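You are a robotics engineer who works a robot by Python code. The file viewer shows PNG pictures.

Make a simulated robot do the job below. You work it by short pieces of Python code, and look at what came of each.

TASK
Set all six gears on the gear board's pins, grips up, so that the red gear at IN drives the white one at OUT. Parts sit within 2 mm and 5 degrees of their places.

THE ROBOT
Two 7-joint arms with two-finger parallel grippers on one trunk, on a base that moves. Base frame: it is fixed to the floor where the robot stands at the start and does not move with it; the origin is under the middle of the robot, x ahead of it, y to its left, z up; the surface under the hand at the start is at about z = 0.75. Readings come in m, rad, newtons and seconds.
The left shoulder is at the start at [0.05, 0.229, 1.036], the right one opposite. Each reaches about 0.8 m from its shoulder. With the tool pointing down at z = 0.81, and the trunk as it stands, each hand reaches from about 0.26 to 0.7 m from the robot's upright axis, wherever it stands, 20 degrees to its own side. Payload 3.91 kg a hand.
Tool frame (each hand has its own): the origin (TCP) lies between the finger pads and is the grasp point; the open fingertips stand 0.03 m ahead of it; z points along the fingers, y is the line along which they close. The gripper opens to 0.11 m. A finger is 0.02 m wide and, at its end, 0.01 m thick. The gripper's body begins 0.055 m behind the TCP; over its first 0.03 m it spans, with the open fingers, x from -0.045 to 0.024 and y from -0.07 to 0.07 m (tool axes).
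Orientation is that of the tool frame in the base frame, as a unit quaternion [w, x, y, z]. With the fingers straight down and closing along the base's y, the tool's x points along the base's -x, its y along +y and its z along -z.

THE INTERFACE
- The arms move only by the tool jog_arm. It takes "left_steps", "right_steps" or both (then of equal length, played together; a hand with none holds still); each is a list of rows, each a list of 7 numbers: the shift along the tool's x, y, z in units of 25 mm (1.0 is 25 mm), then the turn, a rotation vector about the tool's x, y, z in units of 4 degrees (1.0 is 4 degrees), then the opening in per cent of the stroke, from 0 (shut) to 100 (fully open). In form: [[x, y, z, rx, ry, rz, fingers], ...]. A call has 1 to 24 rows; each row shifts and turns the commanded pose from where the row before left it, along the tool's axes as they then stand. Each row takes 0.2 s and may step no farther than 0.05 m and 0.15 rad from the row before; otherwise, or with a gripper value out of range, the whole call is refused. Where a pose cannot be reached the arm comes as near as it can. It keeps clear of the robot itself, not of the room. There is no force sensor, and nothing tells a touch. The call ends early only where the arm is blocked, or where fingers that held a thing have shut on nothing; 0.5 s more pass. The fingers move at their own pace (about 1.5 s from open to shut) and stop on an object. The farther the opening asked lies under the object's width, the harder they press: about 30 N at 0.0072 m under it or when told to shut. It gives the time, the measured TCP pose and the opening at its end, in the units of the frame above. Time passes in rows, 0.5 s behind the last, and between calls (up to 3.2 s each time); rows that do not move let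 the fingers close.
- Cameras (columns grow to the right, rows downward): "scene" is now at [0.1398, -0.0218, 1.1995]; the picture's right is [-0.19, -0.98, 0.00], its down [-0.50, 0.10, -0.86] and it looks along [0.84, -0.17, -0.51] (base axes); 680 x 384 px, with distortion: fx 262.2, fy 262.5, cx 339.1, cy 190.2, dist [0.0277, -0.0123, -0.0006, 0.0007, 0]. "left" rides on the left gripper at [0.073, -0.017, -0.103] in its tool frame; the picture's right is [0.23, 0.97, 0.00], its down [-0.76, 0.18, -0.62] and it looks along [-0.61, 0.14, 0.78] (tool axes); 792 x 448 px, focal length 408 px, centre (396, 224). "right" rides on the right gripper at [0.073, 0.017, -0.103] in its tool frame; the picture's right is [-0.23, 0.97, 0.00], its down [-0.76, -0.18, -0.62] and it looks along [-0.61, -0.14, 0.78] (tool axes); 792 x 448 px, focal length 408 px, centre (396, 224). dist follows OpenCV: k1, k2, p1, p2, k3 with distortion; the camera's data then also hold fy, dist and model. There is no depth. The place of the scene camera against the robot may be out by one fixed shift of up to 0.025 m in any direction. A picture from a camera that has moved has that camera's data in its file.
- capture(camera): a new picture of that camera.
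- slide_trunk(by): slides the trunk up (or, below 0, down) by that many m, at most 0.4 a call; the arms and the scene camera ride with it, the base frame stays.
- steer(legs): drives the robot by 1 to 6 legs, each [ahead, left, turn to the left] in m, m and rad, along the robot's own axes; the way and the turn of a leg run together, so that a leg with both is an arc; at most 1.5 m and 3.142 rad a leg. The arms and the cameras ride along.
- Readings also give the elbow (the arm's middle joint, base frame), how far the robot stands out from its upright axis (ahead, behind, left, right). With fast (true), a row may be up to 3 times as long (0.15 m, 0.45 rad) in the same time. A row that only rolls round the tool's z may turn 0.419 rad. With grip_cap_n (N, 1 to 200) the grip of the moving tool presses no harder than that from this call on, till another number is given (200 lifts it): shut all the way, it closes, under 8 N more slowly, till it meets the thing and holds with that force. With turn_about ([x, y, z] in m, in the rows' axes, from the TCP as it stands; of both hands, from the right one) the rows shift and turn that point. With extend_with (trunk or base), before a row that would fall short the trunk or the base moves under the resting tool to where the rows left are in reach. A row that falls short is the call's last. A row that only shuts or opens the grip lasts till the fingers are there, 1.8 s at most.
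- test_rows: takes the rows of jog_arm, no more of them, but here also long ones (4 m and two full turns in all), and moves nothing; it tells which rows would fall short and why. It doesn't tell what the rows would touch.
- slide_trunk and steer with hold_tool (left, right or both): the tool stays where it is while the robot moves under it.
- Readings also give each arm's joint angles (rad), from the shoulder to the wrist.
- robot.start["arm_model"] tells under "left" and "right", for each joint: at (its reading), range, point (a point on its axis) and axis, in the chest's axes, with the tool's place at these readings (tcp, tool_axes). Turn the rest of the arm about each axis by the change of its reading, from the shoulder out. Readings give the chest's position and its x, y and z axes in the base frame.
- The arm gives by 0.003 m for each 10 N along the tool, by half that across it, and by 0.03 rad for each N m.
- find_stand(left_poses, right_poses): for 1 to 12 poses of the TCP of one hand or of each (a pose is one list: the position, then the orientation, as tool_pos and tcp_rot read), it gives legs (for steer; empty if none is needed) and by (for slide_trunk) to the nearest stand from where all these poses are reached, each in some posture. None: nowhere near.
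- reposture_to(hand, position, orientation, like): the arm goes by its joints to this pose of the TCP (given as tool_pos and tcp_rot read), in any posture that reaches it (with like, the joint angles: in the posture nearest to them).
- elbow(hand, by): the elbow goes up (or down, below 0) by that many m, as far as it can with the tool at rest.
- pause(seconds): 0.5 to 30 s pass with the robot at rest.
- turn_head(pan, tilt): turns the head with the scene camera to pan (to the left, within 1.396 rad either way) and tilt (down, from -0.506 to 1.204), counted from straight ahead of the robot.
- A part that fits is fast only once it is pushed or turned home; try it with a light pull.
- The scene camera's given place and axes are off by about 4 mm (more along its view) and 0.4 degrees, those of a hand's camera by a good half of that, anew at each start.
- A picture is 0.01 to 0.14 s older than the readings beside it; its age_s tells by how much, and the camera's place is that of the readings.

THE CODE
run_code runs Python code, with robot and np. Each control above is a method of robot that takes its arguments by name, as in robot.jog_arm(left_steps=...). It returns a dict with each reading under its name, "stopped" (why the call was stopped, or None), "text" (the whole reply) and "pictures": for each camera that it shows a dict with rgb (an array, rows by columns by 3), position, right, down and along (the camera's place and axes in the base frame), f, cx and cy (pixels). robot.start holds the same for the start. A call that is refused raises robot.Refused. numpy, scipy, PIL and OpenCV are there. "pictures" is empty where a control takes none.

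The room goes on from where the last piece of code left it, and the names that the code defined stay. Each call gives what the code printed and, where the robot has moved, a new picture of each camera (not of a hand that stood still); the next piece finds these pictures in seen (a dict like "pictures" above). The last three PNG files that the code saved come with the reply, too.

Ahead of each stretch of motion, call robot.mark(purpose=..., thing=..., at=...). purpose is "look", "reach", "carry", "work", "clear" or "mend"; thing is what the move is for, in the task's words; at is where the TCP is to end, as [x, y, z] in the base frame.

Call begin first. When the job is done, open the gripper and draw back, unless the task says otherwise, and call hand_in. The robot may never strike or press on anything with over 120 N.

Request:
begin()

```text
The code runs in /workdir/runs/start0.
time: 0.0
left_tool_pos: [0.3712, 0.1872, 1.0146]
left_tcp_rot: [0.0, 0.001, 1.0, 0.0]
left_finger_gap: 0.1101
left_joint angles: [1.688, 0.803, -1.127, 1.99, -1.258, 2.011, -1.864]
left_elbow: [0.2741, 0.4385, 1.0726]
right_tool_pos: [0.3136, -0.4753, 1.0117]
right_tcp_rot: [0.0, 0.001, 1.0, -0.001]
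right_finger_gap: 0.1098
right_joint angles: [0.398, 2.018, -0.195, 1.861, 2.033, -1.665, 0.182]
right_elbow: [0.0176, -0.5091, 1.1656]
trunk travel left (down, up): [-0.256, 0.247]
robot x, y, heading: [0.0001, -0.0019, 0.003]
stands out: [0.417, 0.295, 0.508, 0.575]
chest position: [0.0008, 0.0002, 1.036]
chest axes: [[1.0, 0.0, 0.0], [0.0, 1.0, 0.0], [0.0, 0.0, 1.0]]
head pan, tilt: [-0.195, 0.536]
at 0 s; pictures: scene, right, left
```

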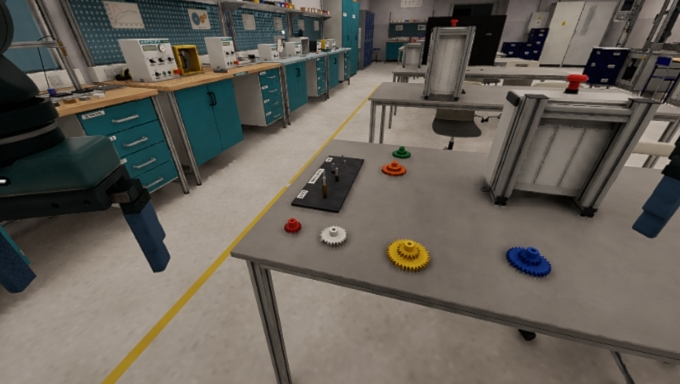

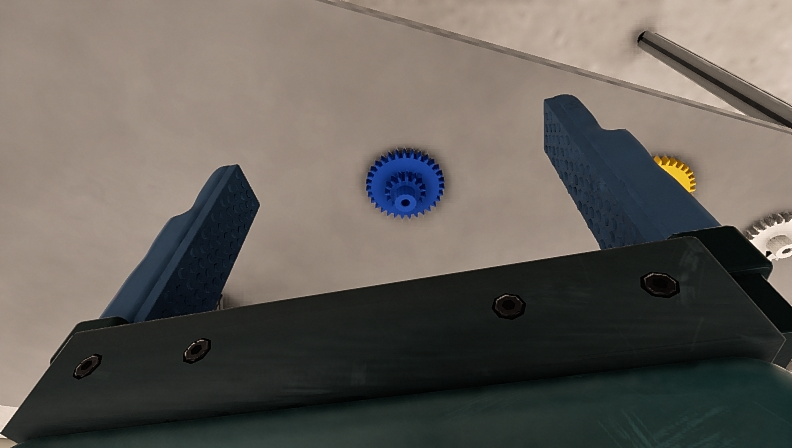

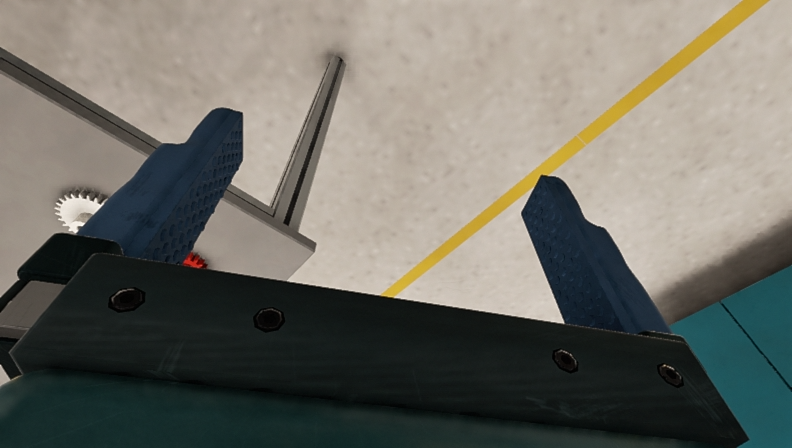

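```python
import cv2, json
from PIL import Image
S=robot.start
print(S.keys())
for k,v in S['pictures'].items():
    print(k,{a:(b if a!='rgb' else b.shape) for a,b in v.items()})
print(json.dumps(S['arm_model'],default=lambda o:o.tolist()))
def crop(p,box,s,name):
    im=Image.fromarray(p['rgb'] if isinstance(p,dict) else p).crop(box)
    im=im.resize((int(im.width*s),int(im.height*s)),Image.BICUBIC); im.save(name)
crop(S['pictures']['scene'],(270,130,450,280),6,'a.png')
crop(S['pictures']['right'],(340,130,470,240),7,'b.png')
```

```text
dict_keys(['stopped', 'text', 'time', 'left_tool_pos', 'left_tcp_rot', 'left_finger_gap', 'left_joint angles', 'left_elbow', 'right_tool_pos', 'right_tcp_rot', 'right_finger_gap', 'right_joint angles', 'right_elbow', 'trunk travel left (down, up)', 'robot x, y, heading', 'stands out', 'chest position', 'chest axes', 'head pan, tilt', 'pictures', 'arm_model'])
scene {'position': array([ 0.1398, -0.0218,  1.1995]), 'right': array([-0.1938, -0.981 ,  0.    ]), 'down': array([-0.5009,  0.099 , -0.8598]), 'along': array([ 0.8435, -0.1666, -0.5106]), 'f': 262.2, 'cx': 339.1, 'cy': 190.2, 'fy': 262.5, 'dist': array([ 0.0277, -0.0123, -0.0006,  0.0007,  0.    ]), 'model': 'radial', 'age_s': 0.036, 'rgb': (384, 680, 3)}
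right {'position': array([ 0.2412, -0.4565,  1.1139]), 'right': array([ 0.2278,  0.9737, -0.0022]), 'down': array([ 0.761 , -0.1766,  0.6243]), 'along': array([ 0.6075, -0.1438, -0.7812]), 'f': 408.2, 'cx': 396.0, 'cy': 224.0, 'age_s': 0.048, 'rgb': (448, 792, 3)}
left {'position': array([0.2991, 0.1697, 1.1187]), 'right': array([-0.2281,  0.9736, -0.0019]), 'down': array([0.7613, 0.1796, 0.6231]), 'along': array([ 0.607 ,  0.1407, -0.7822]), 'f': 408.2, 'cx': 396.0, 'cy': 224.0, 'age_s': 0.046, 'rgb': (448, 792, 3)}
{"left": {"at": [1.68826, 0.80233, -1.12748, 1.99055, -1.25751, 2.00992, -1.86436], "range": [[-1.15192, 2.96706], [-0.40143, 2.56563], [-2.56563, 2.56563], [0.03491, 2.51327], [-2.86234, 2.86234], [-2.00713, 2.00713], [-3.00197, 3.00197]], "point": [[0.05, 0.1646, 0.0], [0.05, 0.229, 0.0], [0.1142, 0.2959, 0.0076], [0.2759, 0.4393, 0.0353], [0.3185, 0.3642, 0.0817], [0.3719, 0.1875, 0.1685], [0.3719, 0.1875, 0.1135]], "axis": [[0.0, -1.0, 0.0], [-0.1171, 0.0, 0.9931], [-0.6902, -0.719, -0.0814], [0.4121, -0.2981, -0.861], [-0.2619, 0.8663, -0.4254], [0.9572, 0.2894, 0.0001], [-0.0001, 0.0002, 1.0]], "slides": [false, false, false, false, false, false, false], "tcp": [0.3719, 0.1874, -0.0215], "tool_axes": [[-1.0, -0.0001, -0.0001], [-0.0001, 1.0, -0.0002], [0.0001, -0.0002, -1.0]]}, "right": {"at": [0.39741, 2.0183, -0.1946, 1.86087, 2.03278, -1.66557, 0.18064], "range": [[-1.15192, 2.96706], [-0.40143, 2.56563], [-2.56563, 2.56563], [0.03491, 2.51327], [-2.86234, 2.86234], [-2.00713, 2.00713], [-3.00197, 3.00197]], "point": [[0.05, -0.1646, 0.0], [0.05, -0.229, 0.0], [0.0344, -0.3128, 0.0371], [0.0175, -0.5102, 0.128], [0.1139, -0.5109, 0.1461], [0.3137, -0.4746, 0.1657], [0.3138, -0.4747, 0.1107]], "axis": [[0.0, -1.0, 0.0], [-0.922, 0.0, -0.3871], [-0.1675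, -0.9016, 0.3989], [-0.1641, 0.4245, 0.8904], [0.9794, 0.1777, 0.0958], [0.1784, -0.984, 0.0014], [0.0014, -0.0012, -1.0]], "slides": [false, false, false, false, false, false, false], "tcp": [0.314, -0.4748, -0.0243], "tool_axes": [[-1.0, 0.0013, -0.0014], [0.0013, 1.0, -0.0012], [0.0014, -0.0012, -1.0]]}}
at 0 s; pictures: a.png, b.png
```

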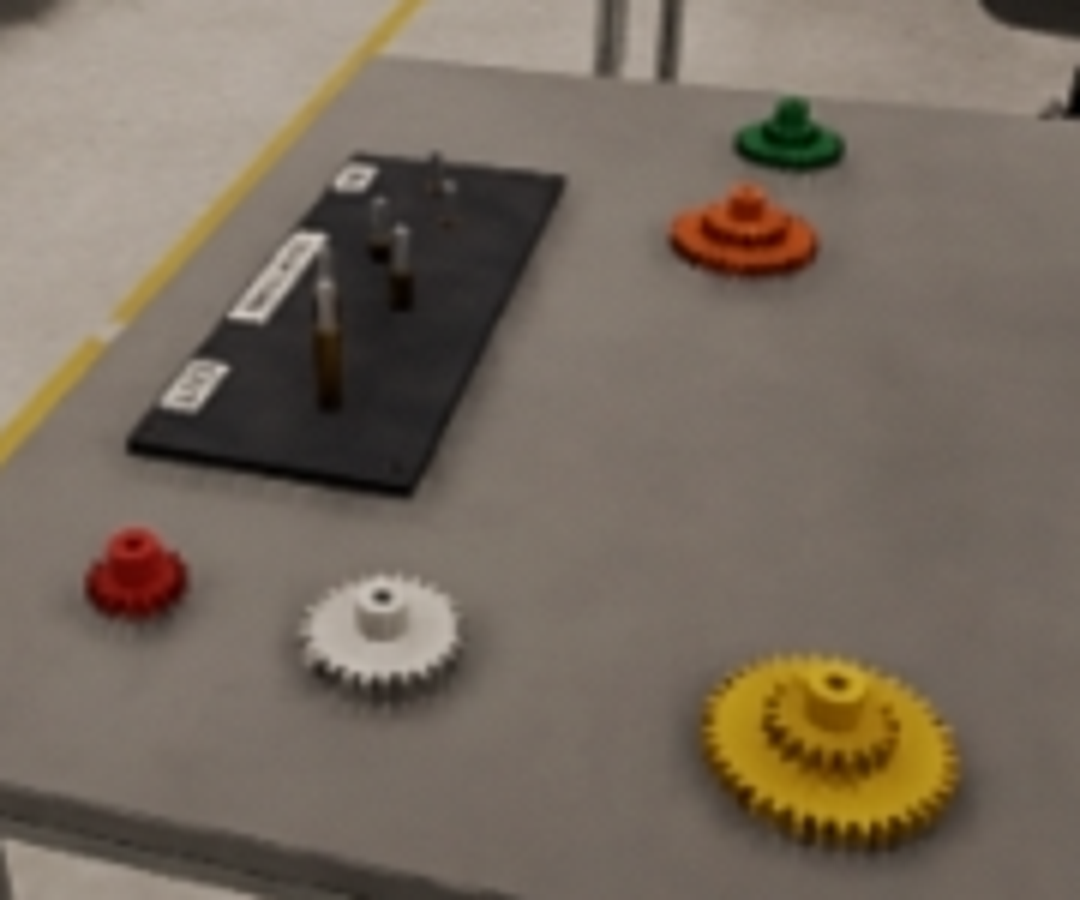

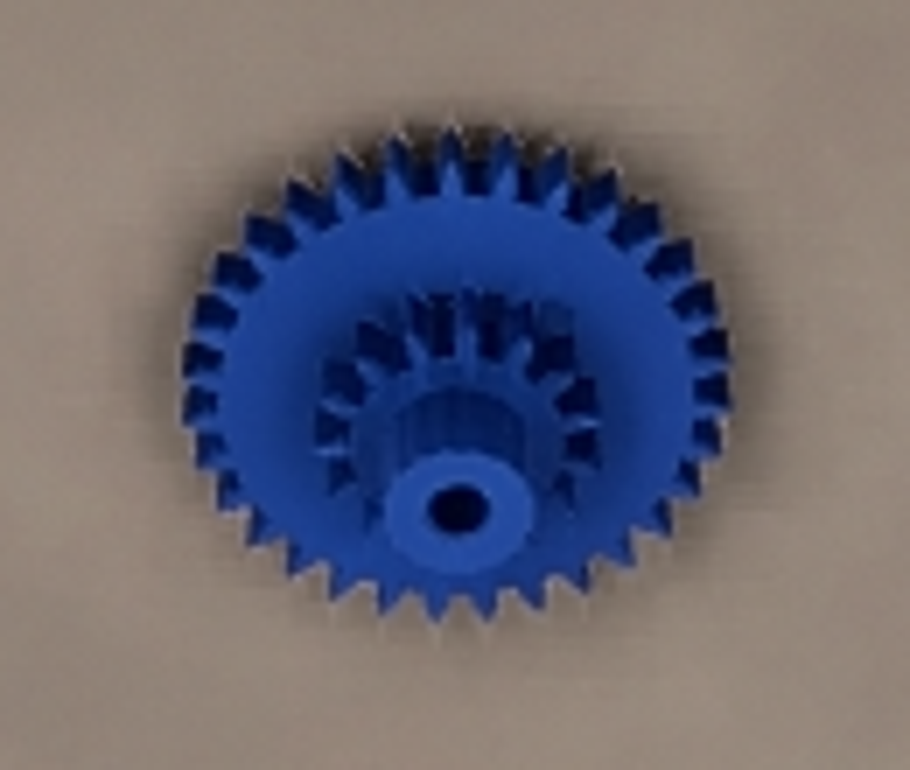

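```python
from scipy.spatial.transform import Rotation as Rot
np.set_printoptions(precision=4,suppress=True,linewidth=160)
def camR(p): 
    R=np.array([p['right'],p['down'],p['along']],float).T
    u,s,vt=np.linalg.svd(R); return u@vt
def ray(p,u,v):
    fy=p.get('fy',p['f'])
    if 'dist' in p and p['dist'] is not None:
        K=np.array([[p['f'],0,p['cx']],[0,fy,p['cy']],[0,0,1]])
        x,y=cv2.undistortPoints(np.array([[[u,v]]],float),K,np.array(p['dist'],float))[0,0]
    else: x,y=(u-p['cx'])/p['f'],(v-p['cy'])/fy
    d=camR(p)@np.array([x,y,1.]); return d/np.linalg.norm(d)
def hit(p,u,v,z):
    d=ray(p,u,v); o=np.array(p['position']); return o+d*(z-o[2])/d[2]
def proj(p,X):
    X=np.atleast_2d(X); c=(X-np.array(p['position']))@camR(p)
    fy=p.get('fy',p['f'])
    if 'dist' in p and p['dist'] is not None:
        K=np.array([[p['f'],0,p['cx']],[0,fy,p['cy']],[0,0,1]])
        return cv2.projectPoints(c,np.zeros(3),np.zeros(3),K,np.array(p['dist'],float))[0][:,0]
    return np.c_[c[:,0]/c[:,2]*p['f']+p['cx'],c[:,1]/c[:,2]*fy+p['cy']]
def tri(obs):
    A=np.zeros((3,3));b=np.zeros(3)
    for p,u,v in obs:
        d=ray(p,u,v);M=np.eye(3)-np.outer(d,d);A+=M;b+=M@np.array(p['position'])
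    X=np.linalg.solve(A,b)
    return X,[proj(p,X)[0]-[u,v] for p,u,v in obs]
sc=S['pictures']['scene'];pr=S['pictures']['right'];pl=S['pictures']['left']
def c2(u,v): return 270+u/6-.5,130+v/6-.5
for n,(u,v),z in [('red',(137,580),.758),('white',(381,630),.758),('yellow',(830,740),.758),('orange',(744,237),.758),('green',(790,145),.758),
  ('b1',(130,443),.756),('b2',(410,487),.756),('b3',(567,177),.756),('b4',(355,155),.756),('p6',(329,405),.756),('p4',(401,306),.756),('p3',(379,258),.756),('p2',(449,222),.756),('p1',(435,190),.756),('tcorner',(385,57),.75)]:
    print(n,hit(sc,*c2(u,v),z))
print('blue',hit(sc,528,260,.758),hit(pr,405,186,.758))
print('table',hit(sc,231,252,.75),hit(sc,680,353,.75),hit(sc,495,204,.75),hit(sc,603,219,.75),hit(sc,483,190,.75))
crop(sc,(490,230,570,290),10,'a.png')
print(tri([(sc,533,250),(pr,405,202.5)]))
```

```text
red [ 0.7086 -0.0065  0.758 ]
white [ 0.6539 -0.1074  0.758 ]
yellow [ 0.5557 -0.2683  0.758 ]
orange [ 0.9839 -0.3997  0.758 ]
green [ 1.1184 -0.4866  0.758 ]
b1 [ 0.8238 -0.0077  0.756 ]
b2 [ 0.7582 -0.1402  0.756 ]
b3 [ 1.1002 -0.3165  0.756 ]
b4 [ 1.1663 -0.1792  0.756 ]
p6 [ 0.8401 -0.1124  0.756 ]
p4 [ 0.9401 -0.1699  0.756 ]
p3 [ 1.004 -0.168  0.756]
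p2 [ 1.0461 -0.2216  0.756 ]
p1 [ 1.0968 -0.2229  0.756 ]
tcorner [ 1.3779 -0.2387  0.75  ]
blue [ 0.4838 -0.5241  0.758 ] [ 0.4709 -0.5014  0.758 ]
table [0.6483 0.1419 0.75  ] [ 0.2624 -0.6137  0.75  ] [ 0.7087 -0.62    0.75  ] [ 0.5845 -0.8602  0.75  ] [ 0.7904 -0.6392  0.75  ]
(array([ 0.4627, -0.4991,  0.8066]), [array([1.1903, 2.0989]), array([1.3579, 4.6046])])
at 0 s; pictures: a.png
```

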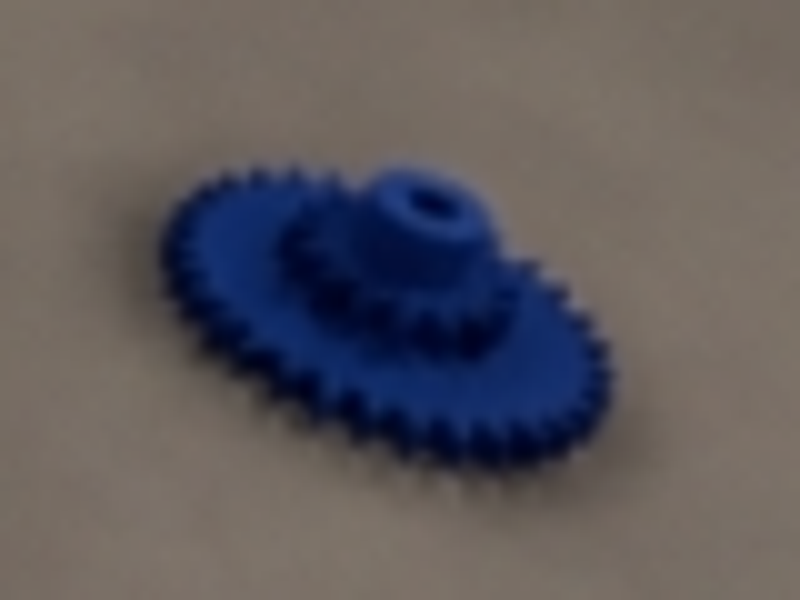

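```python
def cap(cam,n=1):
    ps=[robot.capture(camera=cam) for i in range(n)]
    p=dict(ps[-1]['pictures'][cam])
    p['rgbf']=np.mean([q['pictures'][cam]['rgb'].astype(np.float32) for q in ps],0)
    p['rgb']=np.clip(p['rgbf']+.5,0,255).astype(np.uint8)
    p['reply']={k:v for k,v in ps[-1].items() if k!='pictures'}
    return p
r=robot.capture(camera='scene'); print(r['text'], r.keys())
r=robot.capture(camera='right'); print(r['text'], {a:b for a,b in r['pictures']['right'].items() if a!='rgb'})
print(np.abs(r['pictures']['right']['rgb'].astype(float)-pr['rgb']).mean())
sc0=cap('scene',8); pr0=cap('right',6); pl0=cap('left',4)
crop(sc0,(285,140,420,220),10,'a.png')
crop(pr0,(350,135,460,230),10,'b.png')
crop(sc0,(275,210,440,280),9,'c.png')
```

```text
taken dict_keys(['stopped', 'text', 'taken', 'pictures'])
taken {'position': array([ 0.2412, -0.4565,  1.1139]), 'right': array([ 0.2278,  0.9737, -0.0022]), 'down': array([ 0.761 , -0.1766,  0.6243]), 'along': array([ 0.6075, -0.1438, -0.7812]), 'f': 408.2, 'cx': 396.0, 'cy': 224.0, 'age_s': 0.048}
0.9291632846320347
at 0 s; pictures: a.png, b.png, c.png
```

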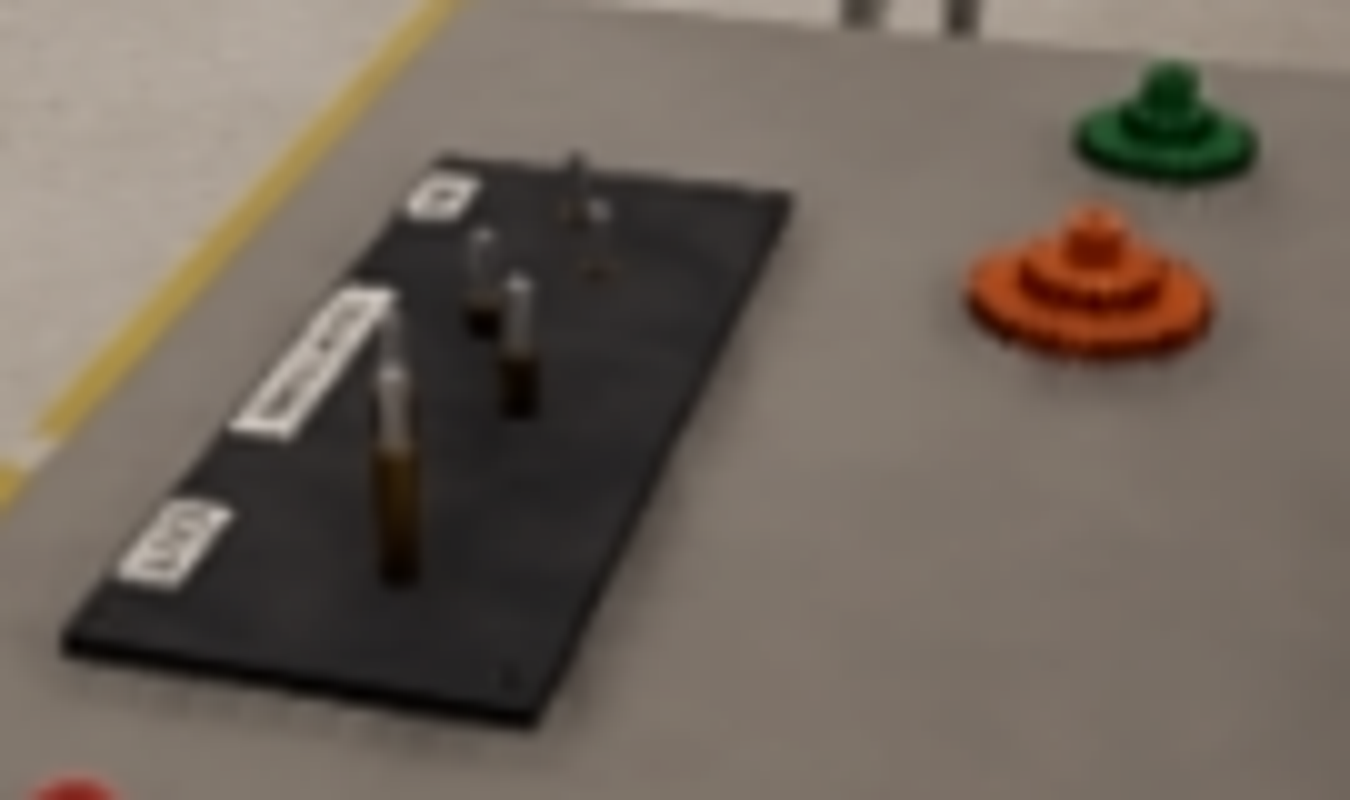

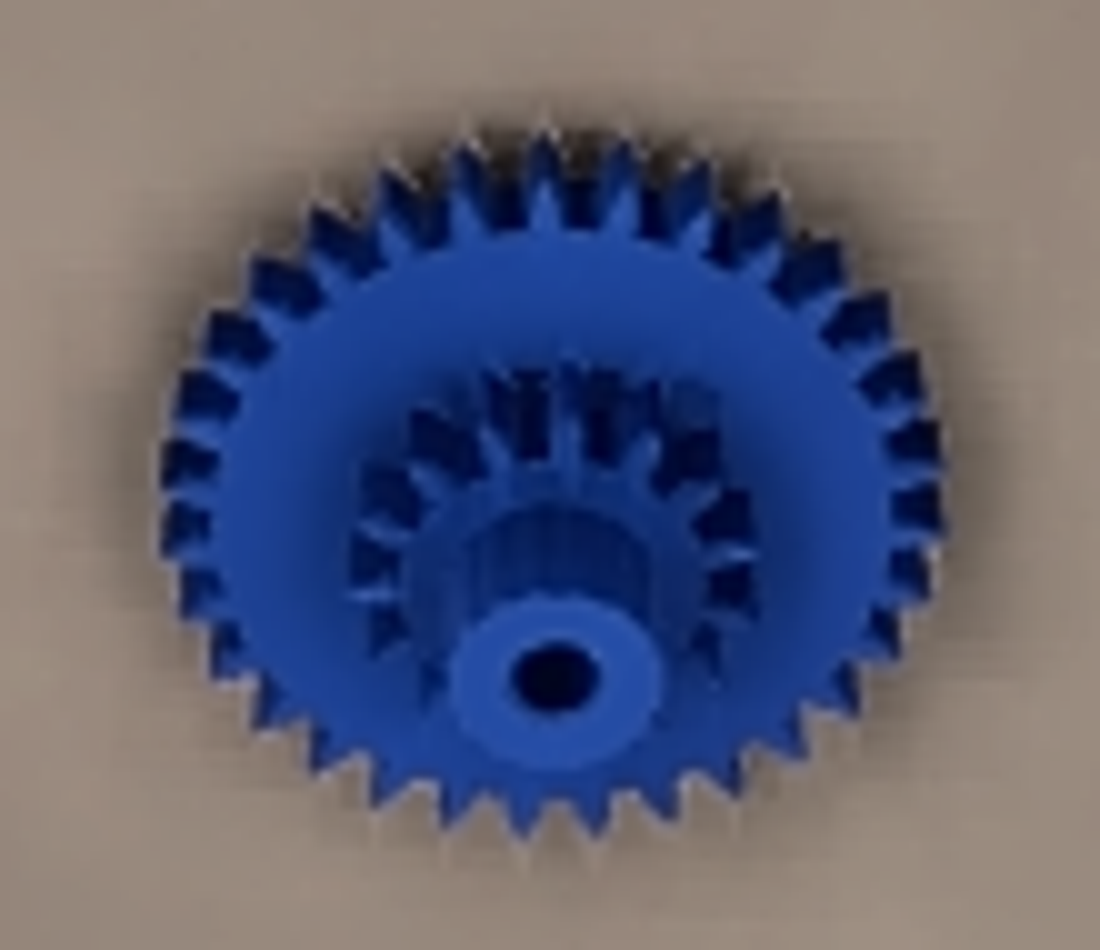

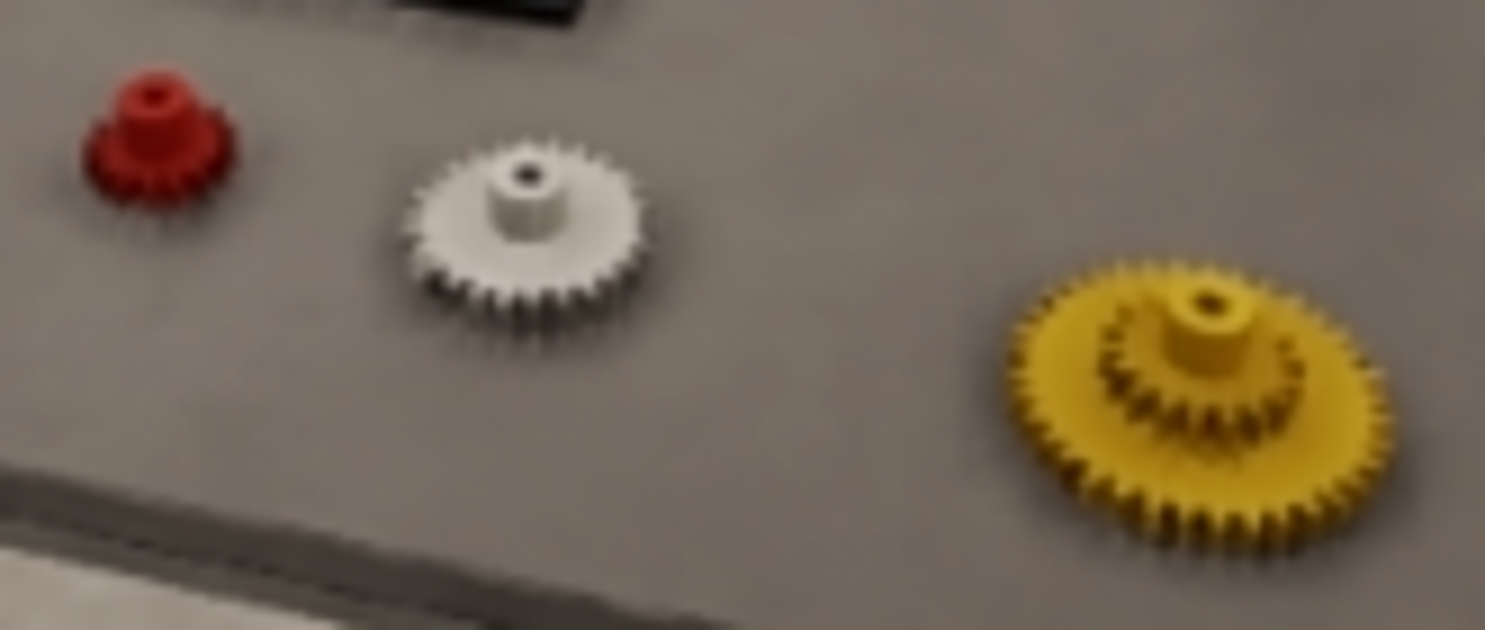

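```python
from scipy import ndimage as ndi, optimize as opt
def samp(p,X,order=1):
    uv=proj(p,X.reshape(-1,3)); im=p.get('rgbf',p['rgb'].astype(np.float32))
    o=np.stack([ndi.map_coordinates(im[...,c],[uv[:,1],uv[:,0]],order=order,mode='constant') for c in range(3)],-1)
    return o.reshape(X.shape[:-1]+(3,))
def ortho(p,c,z,half,n=400):
    g=np.linspace(half,-half,n); X=np.zeros((n,n,3)); X[...,0]=c[0]+g[:,None]; X[...,1]=c[1]+g[None,:]; X[...,2]=z
    return np.clip(samp(p,X,3),0,255).astype(np.uint8)
def ring(p,c,z,r,n=360):
    a=np.arange(n)*2*np.pi/n
    return samp(p,np.c_[c[0]+r*np.cos(a),c[1]+r*np.sin(a),np.full(n,z)])
def teeth(p,c,z,rs,Ns,span=.004,step=.001):
    res=[]
    for dx in np.arange(-span,span+1e-9,step):
      for dy in np.arange(-span,span+1e-9,step):
        for r in rs:
            v=ring(p,(c[0]+dx,c[1]+dy),z,r).sum(1); F=np.abs(np.fft.rfft(v))/180
            N=max(Ns,key=lambda k:F[k]); res.append((F[N],N,r,c[0]+dx,c[1]+dy))
    res.sort(reverse=True); return np.array(res[:3])
G0={'red':hit(sc0,275+160/9-.5,210+146/9-.5,.76),'white':hit(sc0,275+528/9-.5,210+222/9-.5,.76),'yellow':hit(sc0,275+1200/9-.5,210+390/9-.5,.76),
 'blue':hit(sc0,528,259,.76),'orange':hit(sc0,393.5,168.5,.76),'green':hit(sc0,401,153,.76)}
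ims=[ortho(sc0,G0[k],.76,.06) for k in G0]
Image.fromarray(np.vstack([np.hstack(ims[:3]),np.hstack(ims[3:])])).save('a.png')
print(teeth(pr0,hit(pr0,405,185.5,.76),.76,[.037,.038,.039,.04],range(20,50),.003))
print(teeth(pr0,hit(pr0,405,185.5,.76),.77,[.016,.017,.018,.019],range(9,25),.003))
print(teeth(sc0,G0['yellow'],.76,[.042,.044,.046,.048],range(20,50),.003))
print(teeth(sc0,G0['white'],.76,[.03,.032,.034],range(15,50),.003))
print(G0)
def c3(u,v): return 285+u/10-.5,140+v/10-.5
P=[hit(sc0,*c3(u,v),.758) for u,v in [(575,208),(598,268),(485,324),(518,404),(398,568)]]
print(np.array(P),np.linalg.norm(np.diff(P,axis=0),axis=1))
```

```text
[[78.4541 30.      0.037   0.47   -0.502 ]
 [75.6308 30.      0.038   0.47   -0.502 ]
 [73.1635 30.      0.039   0.47   -0.502 ]]
[[52.4656 14.      0.017   0.47   -0.502 ]
 [49.8034 14.      0.018   0.47   -0.502 ]
 [48.4359 15.      0.017   0.472  -0.502 ]]
[[33.6093 36.      0.046   0.5559 -0.2672]
 [30.7788 36.      0.046   0.5559 -0.2682]
 [28.1134 36.      0.046   0.5569 -0.2672]]
[[27.5242 26.      0.034   0.6548 -0.1086]
 [27.3735 26.      0.034   0.6538 -0.1086]
 [25.2453 26.      0.032   0.6548 -0.1086]]
{'red': array([ 0.7079, -0.0065,  0.76  ]), 'white': array([ 0.6528, -0.1076,  0.76  ]), 'yellow': array([ 0.5539, -0.2672,  0.76  ]), 'blue': array([ 0.4849, -0.5243,  0.76  ]), 'orange': array([ 0.9842, -0.3996,  0.76  ]), 'green': array([ 1.121 , -0.4867,  0.76  ])}
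[[ 1.1008 -0.2237  0.758 ]
 [ 1.0438 -0.221   0.758 ]
 [ 1.0048 -0.1694  0.758 ]
 [ 0.9409 -0.17    0.758 ]
 [ 0.8411 -0.1125  0.758 ]] [0.0571 0.0647 0.0639 0.1151]
at 0 s; pictures: a.png
```

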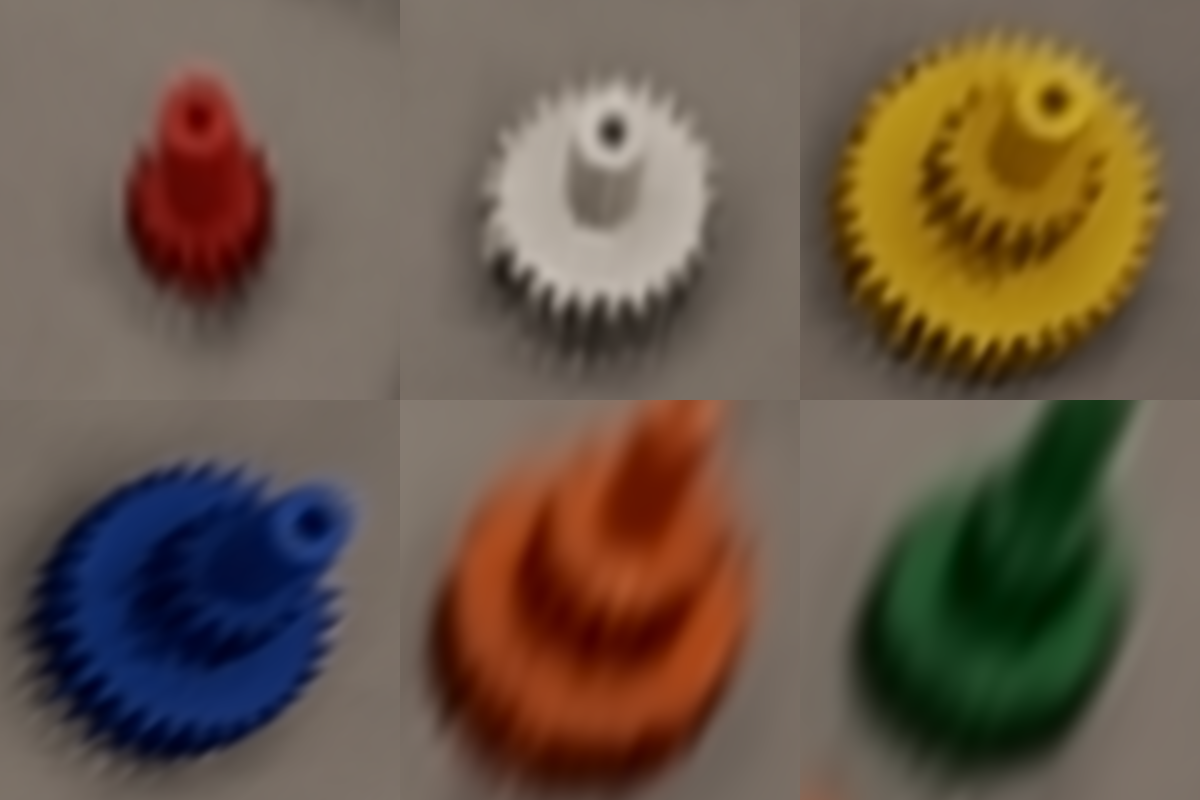

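```python
def q2R(q): return Rot.from_quat([q[1],q[2],q[3],q[0]]).as_matrix()
def R2q(R): q=Rot.from_matrix(R).as_quat(); return [q[3],q[0],q[1],q[2]]
def Rdown(yaw): return Rot.from_euler('z',yaw).as_matrix()@np.diag([-1.,1,-1])
def yawof(R): return np.arctan2(-R[1,0],-R[0,0])
cmd={h:[np.array(S[h+'_tool_pos'],float),q2R(S[h+'_tcp_rot']),100.] for h in('left','right')}
last=S; LOG=[]
def plan(h,pts,R1=None,g=None,vmax=.04,rad=.04,nmin=2,acc=.015,gfrac=(0,1),rfrac=(0,1)):
    p0,R0,g0=cmd[h]; R1=R0 if R1 is None else R1; g=g0 if g is None else g
    W=[p0]+[np.array(p,float) for p in pts]; C=[W[0]]
    for i in range(1,len(W)-1):
        a,b,c=W[i-1:i+2]; la,lc=np.linalg.norm(a-b),np.linalg.norm(c-b)
        A=b+(a-b)/la*min(rad,la*.5); B=b+(c-b)/lc*min(rad,lc*.5)
        C+=[(1-t)**2*A+2*t*(1-t)*b+t*t*B for t in np.linspace(0,1,12)]
    C=np.array(C+[W[-1]]); s=np.r_[0,np.cumsum(np.linalg.norm(np.diff(C,axis=0),axis=1)+1e-12)]; L=s[-1]
    rv=Rot.from_matrix(R0.T@R1).as_rotvec(); n=nmin
    while True:
        k=np.arange(n); w=np.minimum(np.minimum(k+1,n-k)*acc,vmax); f=np.r_[0,np.cumsum(w)]/w.sum()
        fr=np.clip((f-rfrac[0])/(rfrac[1]-rfrac[0]),0,1)
        if w.sum()>=L and np.diff(fr).max()*np.linalg.norm(rv)<.14: break
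        n+=1
    fg=np.clip((f-gfrac[0])/(gfrac[1]-gfrac[0]),0,1)
    return [(np.array([np.interp(f[i]*L,s,C[:,j]) for j in range(3)]),R0@Rot.from_rotvec(rv*fr[i]).as_matrix(),g0+(g-g0)*fg[i]) for i in range(1,n+1)]
def rows(h,poses):
    p,R,_=cmd[h]; out=[]
    for q,Q,g in poses:
        out.append([float(x) for x in np.r_[R.T@(q-p)/.025,np.degrees(Rot.from_matrix(R.T@Q).as_rotvec())/4,np.clip(g,0,100)]]); p,R=q,Q
    return out
def rep(h,r):
    R=q2R(r[h+'_tcp_rot']); p=np.array(r[h+'_tool_pos'])
    print(h,'t',r['time'],'stop',r['stopped'],'pos',p,'err mm',(p-cmd[h][0])*1e3,'rot err deg',np.degrees(Rot.from_matrix(R@cmd[h][1].T).as_rotvec()),'gap',r[h+'_finger_gap'],'q',r[h+'_joint angles'],'elbow',r[h+'_elbow'],'chest',r['chest position'])
def run(h,poses,**kw):
    global last
    r=robot.jog_arm(**{h+'_steps':rows(h,poses)},**kw); cmd[h]=list(poses[-1]); last=r
    LOG.append((h,list(cmd[h]),r)); rep(h,r)
    if r['stopped']: print(r['text'])
    return r
def test(h,poses): print(len(poses),robot.test_rows(**{h+'_steps':rows(h,poses)})['text'])
V={}
def view(h,name,n=4):
    p=cap(h,n); p['hand']=h; p['tp']=np.array(last[h+'_tool_pos']); p['tR']=q2R(last[h+'_tcp_rot']); p['cp']=cmd[h][0].copy(); p['cR']=cmd[h][1].copy(); p['read']={k:v for k,v in last.items() if k!='pictures'}; V[name]=p; return p
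view('right','r0'); view('left','l0')
T=[.470,-.502,.865]
ps=plan('right',[T],Rdown(0),45)
test('right',ps+[(np.array([.47,-.502,.80]),Rdown(0),45)])
robot.mark(purpose='reach',thing='blue gear',at=[.470,-.502,.803])
r=run('right',ps); print(r['text']); p=view('right','r1')
```

```text
9 every row is in reach
right t 2.1 stop None pos [ 0.4675 -0.5007  0.8643] err mm [-2.5  1.3 -0.7] rot err deg [-0.1146 -0.2292  0.2292] gap 0.05 q [-0.763, 2.14, 0.358, 1.361, 2.094, -1.216, 0.007] elbow [0.1817, -0.4859, 1.1465] chest [0.0007, 0.0002, 1.036]
time: 2.1
left_tool_pos: [0.3711, 0.1872, 1.0147]
left_tcp_rot: [0.0, 0.001, 1.0, 0.0]
left_finger_gap: 0.1101
left_joint angles: [1.688, 0.803, -1.127, 1.991, -1.258, 2.011, -1.864]
left_elbow: [0.2741, 0.4385, 1.0726]
right_tool_pos: [0.4675, -0.5007, 0.8643]
right_tcp_rot: [0.002, -0.002, 1.0, -0.001]
right_finger_gap: 0.05
right_joint angles: [-0.763, 2.14, 0.358, 1.361, 2.094, -1.216, 0.007]
right_elbow: [0.1817, -0.4859, 1.1465]
right joints allow a turn about the tool's z of: [3.316, -2.967]
trunk travel left (down, up): [-0.256, 0.247]
robot x, y, heading: [0.0001, -0.0019, 0.003]
stands out: [0.514, 0.295, 0.508, 0.558]
chest position: [0.0007, 0.0002, 1.036]
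chest axes: [[1.0, 0.0, 0.0001], [0.0, 1.0, 0.0], [-0.0001, 0.0, 1.0]]
head pan, tilt: [-0.195, 0.536]
at 2 s; pictures: scene, right
```

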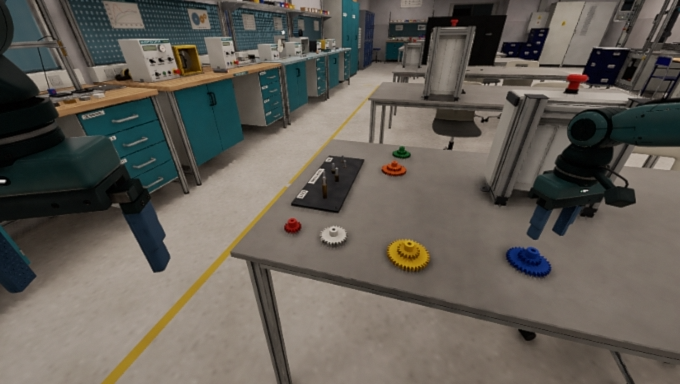

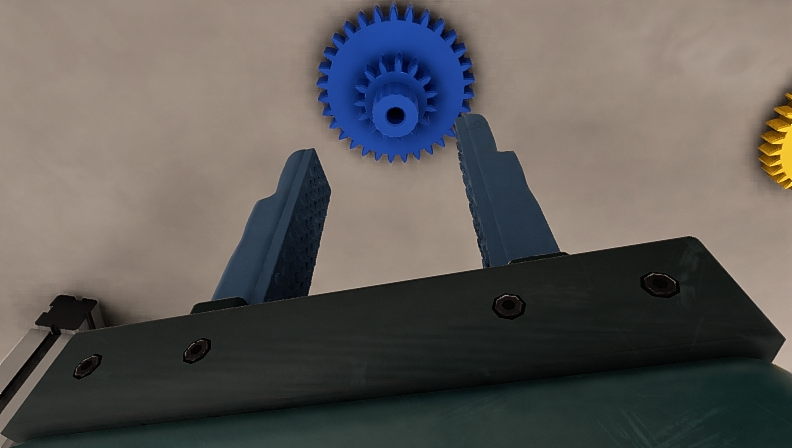

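```python
print(V['r1']['position'],seen['right']['position'],seen['right']['along'],V['r1']['along'])
p=view('right','r1b'); print(p['position'],p['along'],p['reply'])
for k in ['r0','r1']:
    q=V[k]; print(q['tR'].T@(q['position']-q['tp']), (q['tR'].T@camR(q)).T)
crop(p,(305,0,490,175),6,'a.png')
print(np.abs(p['rgbf']-V['r1']['rgbf']).mean())
```

```text
[ 0.3956 -0.4835  0.9669] [ 0.3956 -0.4835  0.9669] [ 0.6106 -0.1403 -0.7794] [ 0.6106 -0.1403 -0.7794]
[ 0.3956 -0.4835  0.9669] [ 0.6106 -0.1403 -0.7794] {'stopped': None, 'text': 'taken', 'taken': ''}
[ 0.0724  0.0185 -0.1022] [[-0.2258  0.9742  0.0002]
 [-0.7613 -0.1763 -0.6239]
 [-0.6078 -0.1411  0.7815]]
[ 0.0714  0.0173 -0.1029] [[-0.2263  0.9741  0.0002]
 [-0.7619 -0.1769 -0.6231]
 [-0.6069 -0.1412  0.7822]]
5.292449
at 2 s; pictures: a.png
```

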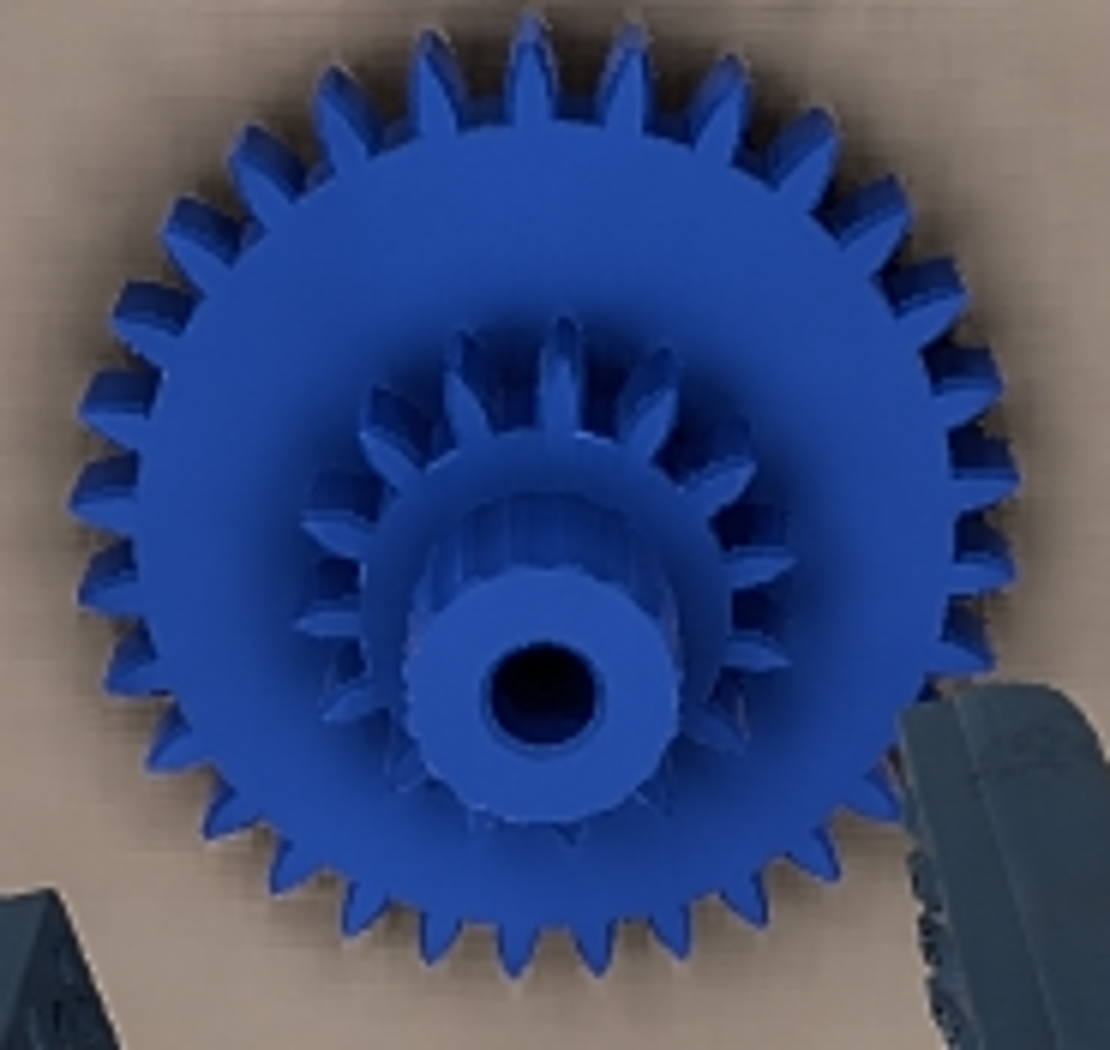

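```python
M=.0025
def outline(N,m=M,s=.0030,add=1.0,ded=1.25):
    # points and outward normals of one whole outline, tooth centred on angle 0
    rp=m*N/2; rb=rp*np.cos(np.radians(20)); ra=rp+add*m; rr=rp-ded*m
    inv=lambda a:np.tan(a)-a
    ha=lambda r:s/(2*rp)+inv(np.radians(20))-inv(np.arccos(np.minimum(rb/r,1)))
    r=np.linspace(rr+.0012,ra-.0008,3); P=[];T=[]
    for k in range(N):
        a0=2*np.pi*k/N
        for sg in(-1,1):
            a=a0+sg*ha(r); a2=a0+sg*ha(r+1e-5)
            p1=np.c_[r*np.cos(a),r*np.sin(a)]; p2=np.c_[(r+1e-5)*np.cos(a2),(r+1e-5)*np.sin(a2)]
            P+=list(p1); T+=list((p2-p1)*-sg)
        a=a0+np.pi/N
        for da in(-.0005/rr,.0005/rr):
            P.append([rr*np.cos(a+da),rr*np.sin(a+da)]); T.append([-np.sin(a+da),np.cos(a+da)])
    P=np.array(P);T=np.array(T); return P,T/np.linalg.norm(T,axis=1)[:,None]
def circ(r,n=48):
    a=np.arange(n)*2*np.pi/n; return np.c_[r*np.cos(a),r*np.sin(a)],np.c_[-np.sin(a),np.cos(a)]
def place(PT,c,z,ph=0):
    P,T=PT; Rz=np.array([[np.cos(ph),-np.sin(ph)],[np.sin(ph),np.cos(ph)]])
    return np.c_[P@Rz.T+np.array(c[:2]),np.full(len(P),z)],np.c_[T@Rz.T,np.zeros(len(P))]
def edges(p,X,T,w=2.0):
    uv=proj(p,X); t=proj(p,X+T*1e-4)-uv; t/=np.linalg.norm(t,axis=1)[:,None]+1e-12; n=np.c_[-t[:,1],t[:,0]]
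    s=np.arange(-w-1,w+1.01,.25); U=uv[:,None,:]+s[None,:,None]*n[:,None,:]
    im=p['rgbf']; v=np.stack([ndi.map_coordinates(im[...,c],[U[...,1],U[...,0]],order=1,mode='nearest') for c in range(3)],-1)
    g=np.linalg.norm(ndi.gaussian_filter1d(v,2,axis=1,order=1),axis=2)*4
    gi=g[:,4:-4]; k=gi.argmax(1)+4; i=np.arange(len(k))
    a,b,c=g[i,k-1],g[i,k],g[i,k+1]; ok=(b>=a)&(b>=c)&(uv[:,0]>3)&(uv[:,1]>3)&(uv[:,0]<im.shape[1]-4)&(uv[:,1]<im.shape[0]-4)
    d=s[k]+.25*np.clip((a-c)/(2*(a-2*b+c)-1e-9),-1,1)
    return uv+d[:,None]*n,n,np.where(ok,b,0)
def hid_by_cyl(p,X,c,r,z0,z1):
    o=np.array(p['position']); h=np.zeros(len(X),bool)
    for z in np.linspace(z0,z1,6):
        t=(z-X[:,2])/(o[2]-X[:,2]); Y=X+t[:,None]*(o-X)
        h|=(t>1e-3)&(np.linalg.norm(Y[:,:2]-np.array(c[:2]),axis=1)<r)
    return h
def fitedges(model,x0,ws=(3,2,1.5,1.2),gmin=6,prior=None,scale=None,verb=True):
    # model(x)-> list of (picture,X,T,visible)
    x=np.array(x0,float)
    for w in ws:
        E=[]
        for p,X,T,vis in model(x):
            e,n,g=edges(p,X,T,w); wt=np.clip(g/20,0,1)*(g>gmin)*vis; E.append((e,n,np.sqrt(wt)))
        def f(x):
            r=[((proj(p,X)-e)*n).sum(1)*wt for (p,X,T,vis),(e,n,wt) in zip(model(x),E)]
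            if prior: r.append(prior(x))
            return np.concatenate(r)
        so=opt.least_squares(f,x,loss='cauchy',f_scale=.4,x_scale='jac',max_nfev=25); x=so.x
    r=f(x); nn=sum((e[2]>0).sum() for e in E)
    if verb: print('n',nn,'med res px',np.median(np.abs(r[r!=0])).round(3))
    return x
def overlay(p,Xs,box,s,name):
    im=np.array(Image.fromarray(p['rgb']).crop(box).resize((int((box[2]-box[0])*s),int((box[3]-box[1])*s)),Image.BICUBIC))
    for X in Xs:
        for u,v in proj(p,X):
            if abs(u)<2000 and abs(v)<2000: cv2.circle(im,(int(round((u+.5-box[0])*s-.5)),int(round((v+.5-box[1])*s-.5))),1,(255,0,255),-1)
    if name: Image.fromarray(im).save(name)
    return im
print(tri([(V['r0'],350+55.5-.5,135+67.8-.5),(V['r1b'],305+544/6-.5,694/6-.5)]))
def phase(p,c,z,N,r=None):
    r=r or M*N/2-.0012
    v=ring(p,c,z,r,720).sum(1); return -np.angle(np.fft.rfft(v)[N])/N
Xh=tri([(V['r0'],350+55.5-.5,135+67.8-.5),(V['r1b'],305+544/6-.5,694/6-.5)])[0]
t1=tri([(V['r0'],350+54.5-.5,135+16.8-.5),(V['r1b'],305+531/6-.5,45/6-.5)]);t2=tri([(V['r0'],350+56.8-.5,135+40.5-.5),(V['r1b'],305+563/6-.5,358/6-.5)])
print(t1,t2)
```

```text
(array([ 0.4765, -0.5028,  0.7789]), [array([ 0.1727, -0.0174]), array([-0.3576,  0.0365])])
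(array([ 0.4355, -0.4945,  0.7499]), [array([ 0.0951, -0.0073]), array([-0.1988,  0.0163])]) (array([ 0.4564, -0.4967,  0.7609]), [array([ 0.228 , -0.0146]), array([-0.4709,  0.032 ])])
at 2 s; pictures: none, as the robot has not moved
```

```python
c=Xh[:2]; p=V['r1b']
ph1=np.arctan2(*(t1[0][:2]-c)[::-1]); ph2=np.arctan2(*(t2[0][:2]-c)[::-1])
def mod(x,views=('r0','r1b')):
    cx,cy,z1,z2,z3,p1,p2,m,s,rg,rh,ded=x; c=(cx,cy); out=[]
    for k in views:
        p=V[k]
        X,T=place(outline(30,m,s,1,ded),c,z1,p1); out.append((p,X,T,~hid_by_cyl(p,X,c,.012,z2,z3)))
        X,T=place(outline(14,m,s,1,ded),c,z2,p2); out.append((p,X,T,~hid_by_cyl(p,X,c,.012,z2,z3)))
        for r in(rg,rh):
            X,T=place(circ(r),c,z3); out.append((p,X,T,np.ones(len(X),bool)))
    return out
x=fitedges(mod,[*c,.75,.761,.779,ph1,ph2,.0026,.003,.0105,.0045,1.25]); print(x[:5],np.degrees(x[5:7]),x[7:11]*1e3,x[11]); xb=x
overlay(p,[o[1][o[3]] for o in mod(x,['r1b'])],(305,0,490,175),6,'a.png');
```

```text
n 677 med res px 0.366
[ 0.4761 -0.5027  0.7512  0.7613  0.7801] [168.5625 162.2612] [ 2.5491  2.7476 10.9444  4.3194] 0.7304365708440604
at 2 s; pictures: a.png
```

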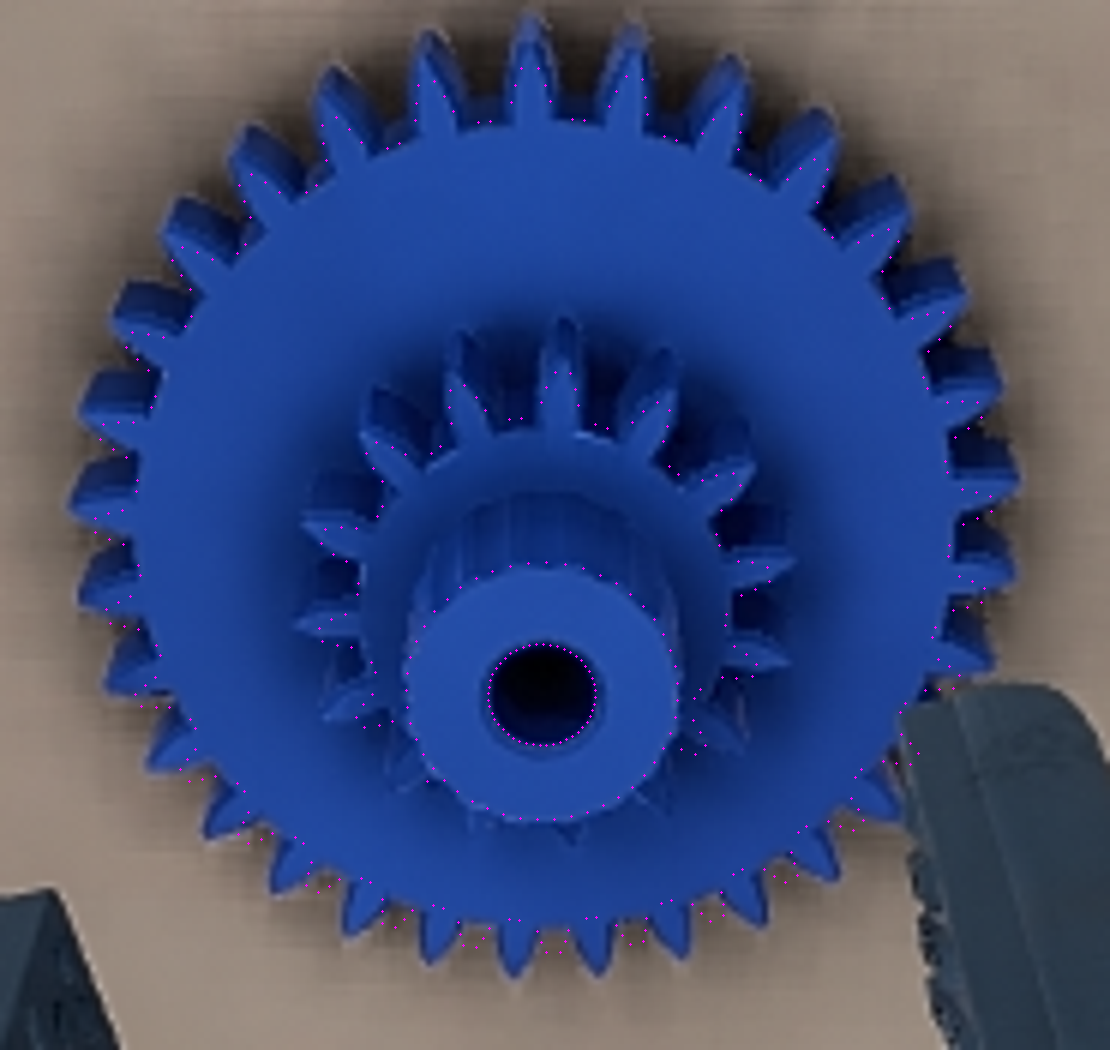

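```python
def mod(x,views=('r0','r1b')):
    cx,cy,z1,z2,z3,p1,p2,m,s,rg,rh,ded=x; c=(cx,cy); out=[]
    for k in views:
        p=V[k]
        X,T=place(outline(NB,m,s,1,ded),c,z1,p1); out.append((p,X,T,~hid_by_cyl(p,X,c,.012,z2,z3)))
        X,T=place(outline(NS,m,s,1,ded),c,z2,p2); out.append((p,X,T,~hid_by_cyl(p,X,c,.012,z2,z3)))
        for r in(rg,rh):
            X,T=place(circ(r),c,z3); out.append((p,X,T,np.ones(len(X),bool)))
    return out
for NB,NS in[(32,16),(31,15)]:
    x=fitedges(mod,[*c,.75,.761,.779,ph1,ph2,.0025,.003,.011,.0043,1.25]); print(NB,NS,x[:5],np.degrees(x[5:7]),x[7:11]*1e3,x[11]); xb=x
overlay(p,[o[1][o[3]] for o in mod(x,['r1b'])],(305,0,490,175),6,'a.png');
```

```text
n 717 med res px 0.35
32 16 [ 0.4772 -0.5029  0.7538  0.7644  0.7781] [168.6337 163.6176] [ 2.5443  2.4671 11.102   4.3083] 1.296932935849757
n 840 med res px 0.268
31 15 [ 0.4765 -0.5027  0.7521  0.7636  0.7794] [168.6807 162.4923] [ 2.562   2.3997 11.0141  4.3257] 1.221605643723804
at 2 s; pictures: a.png
```

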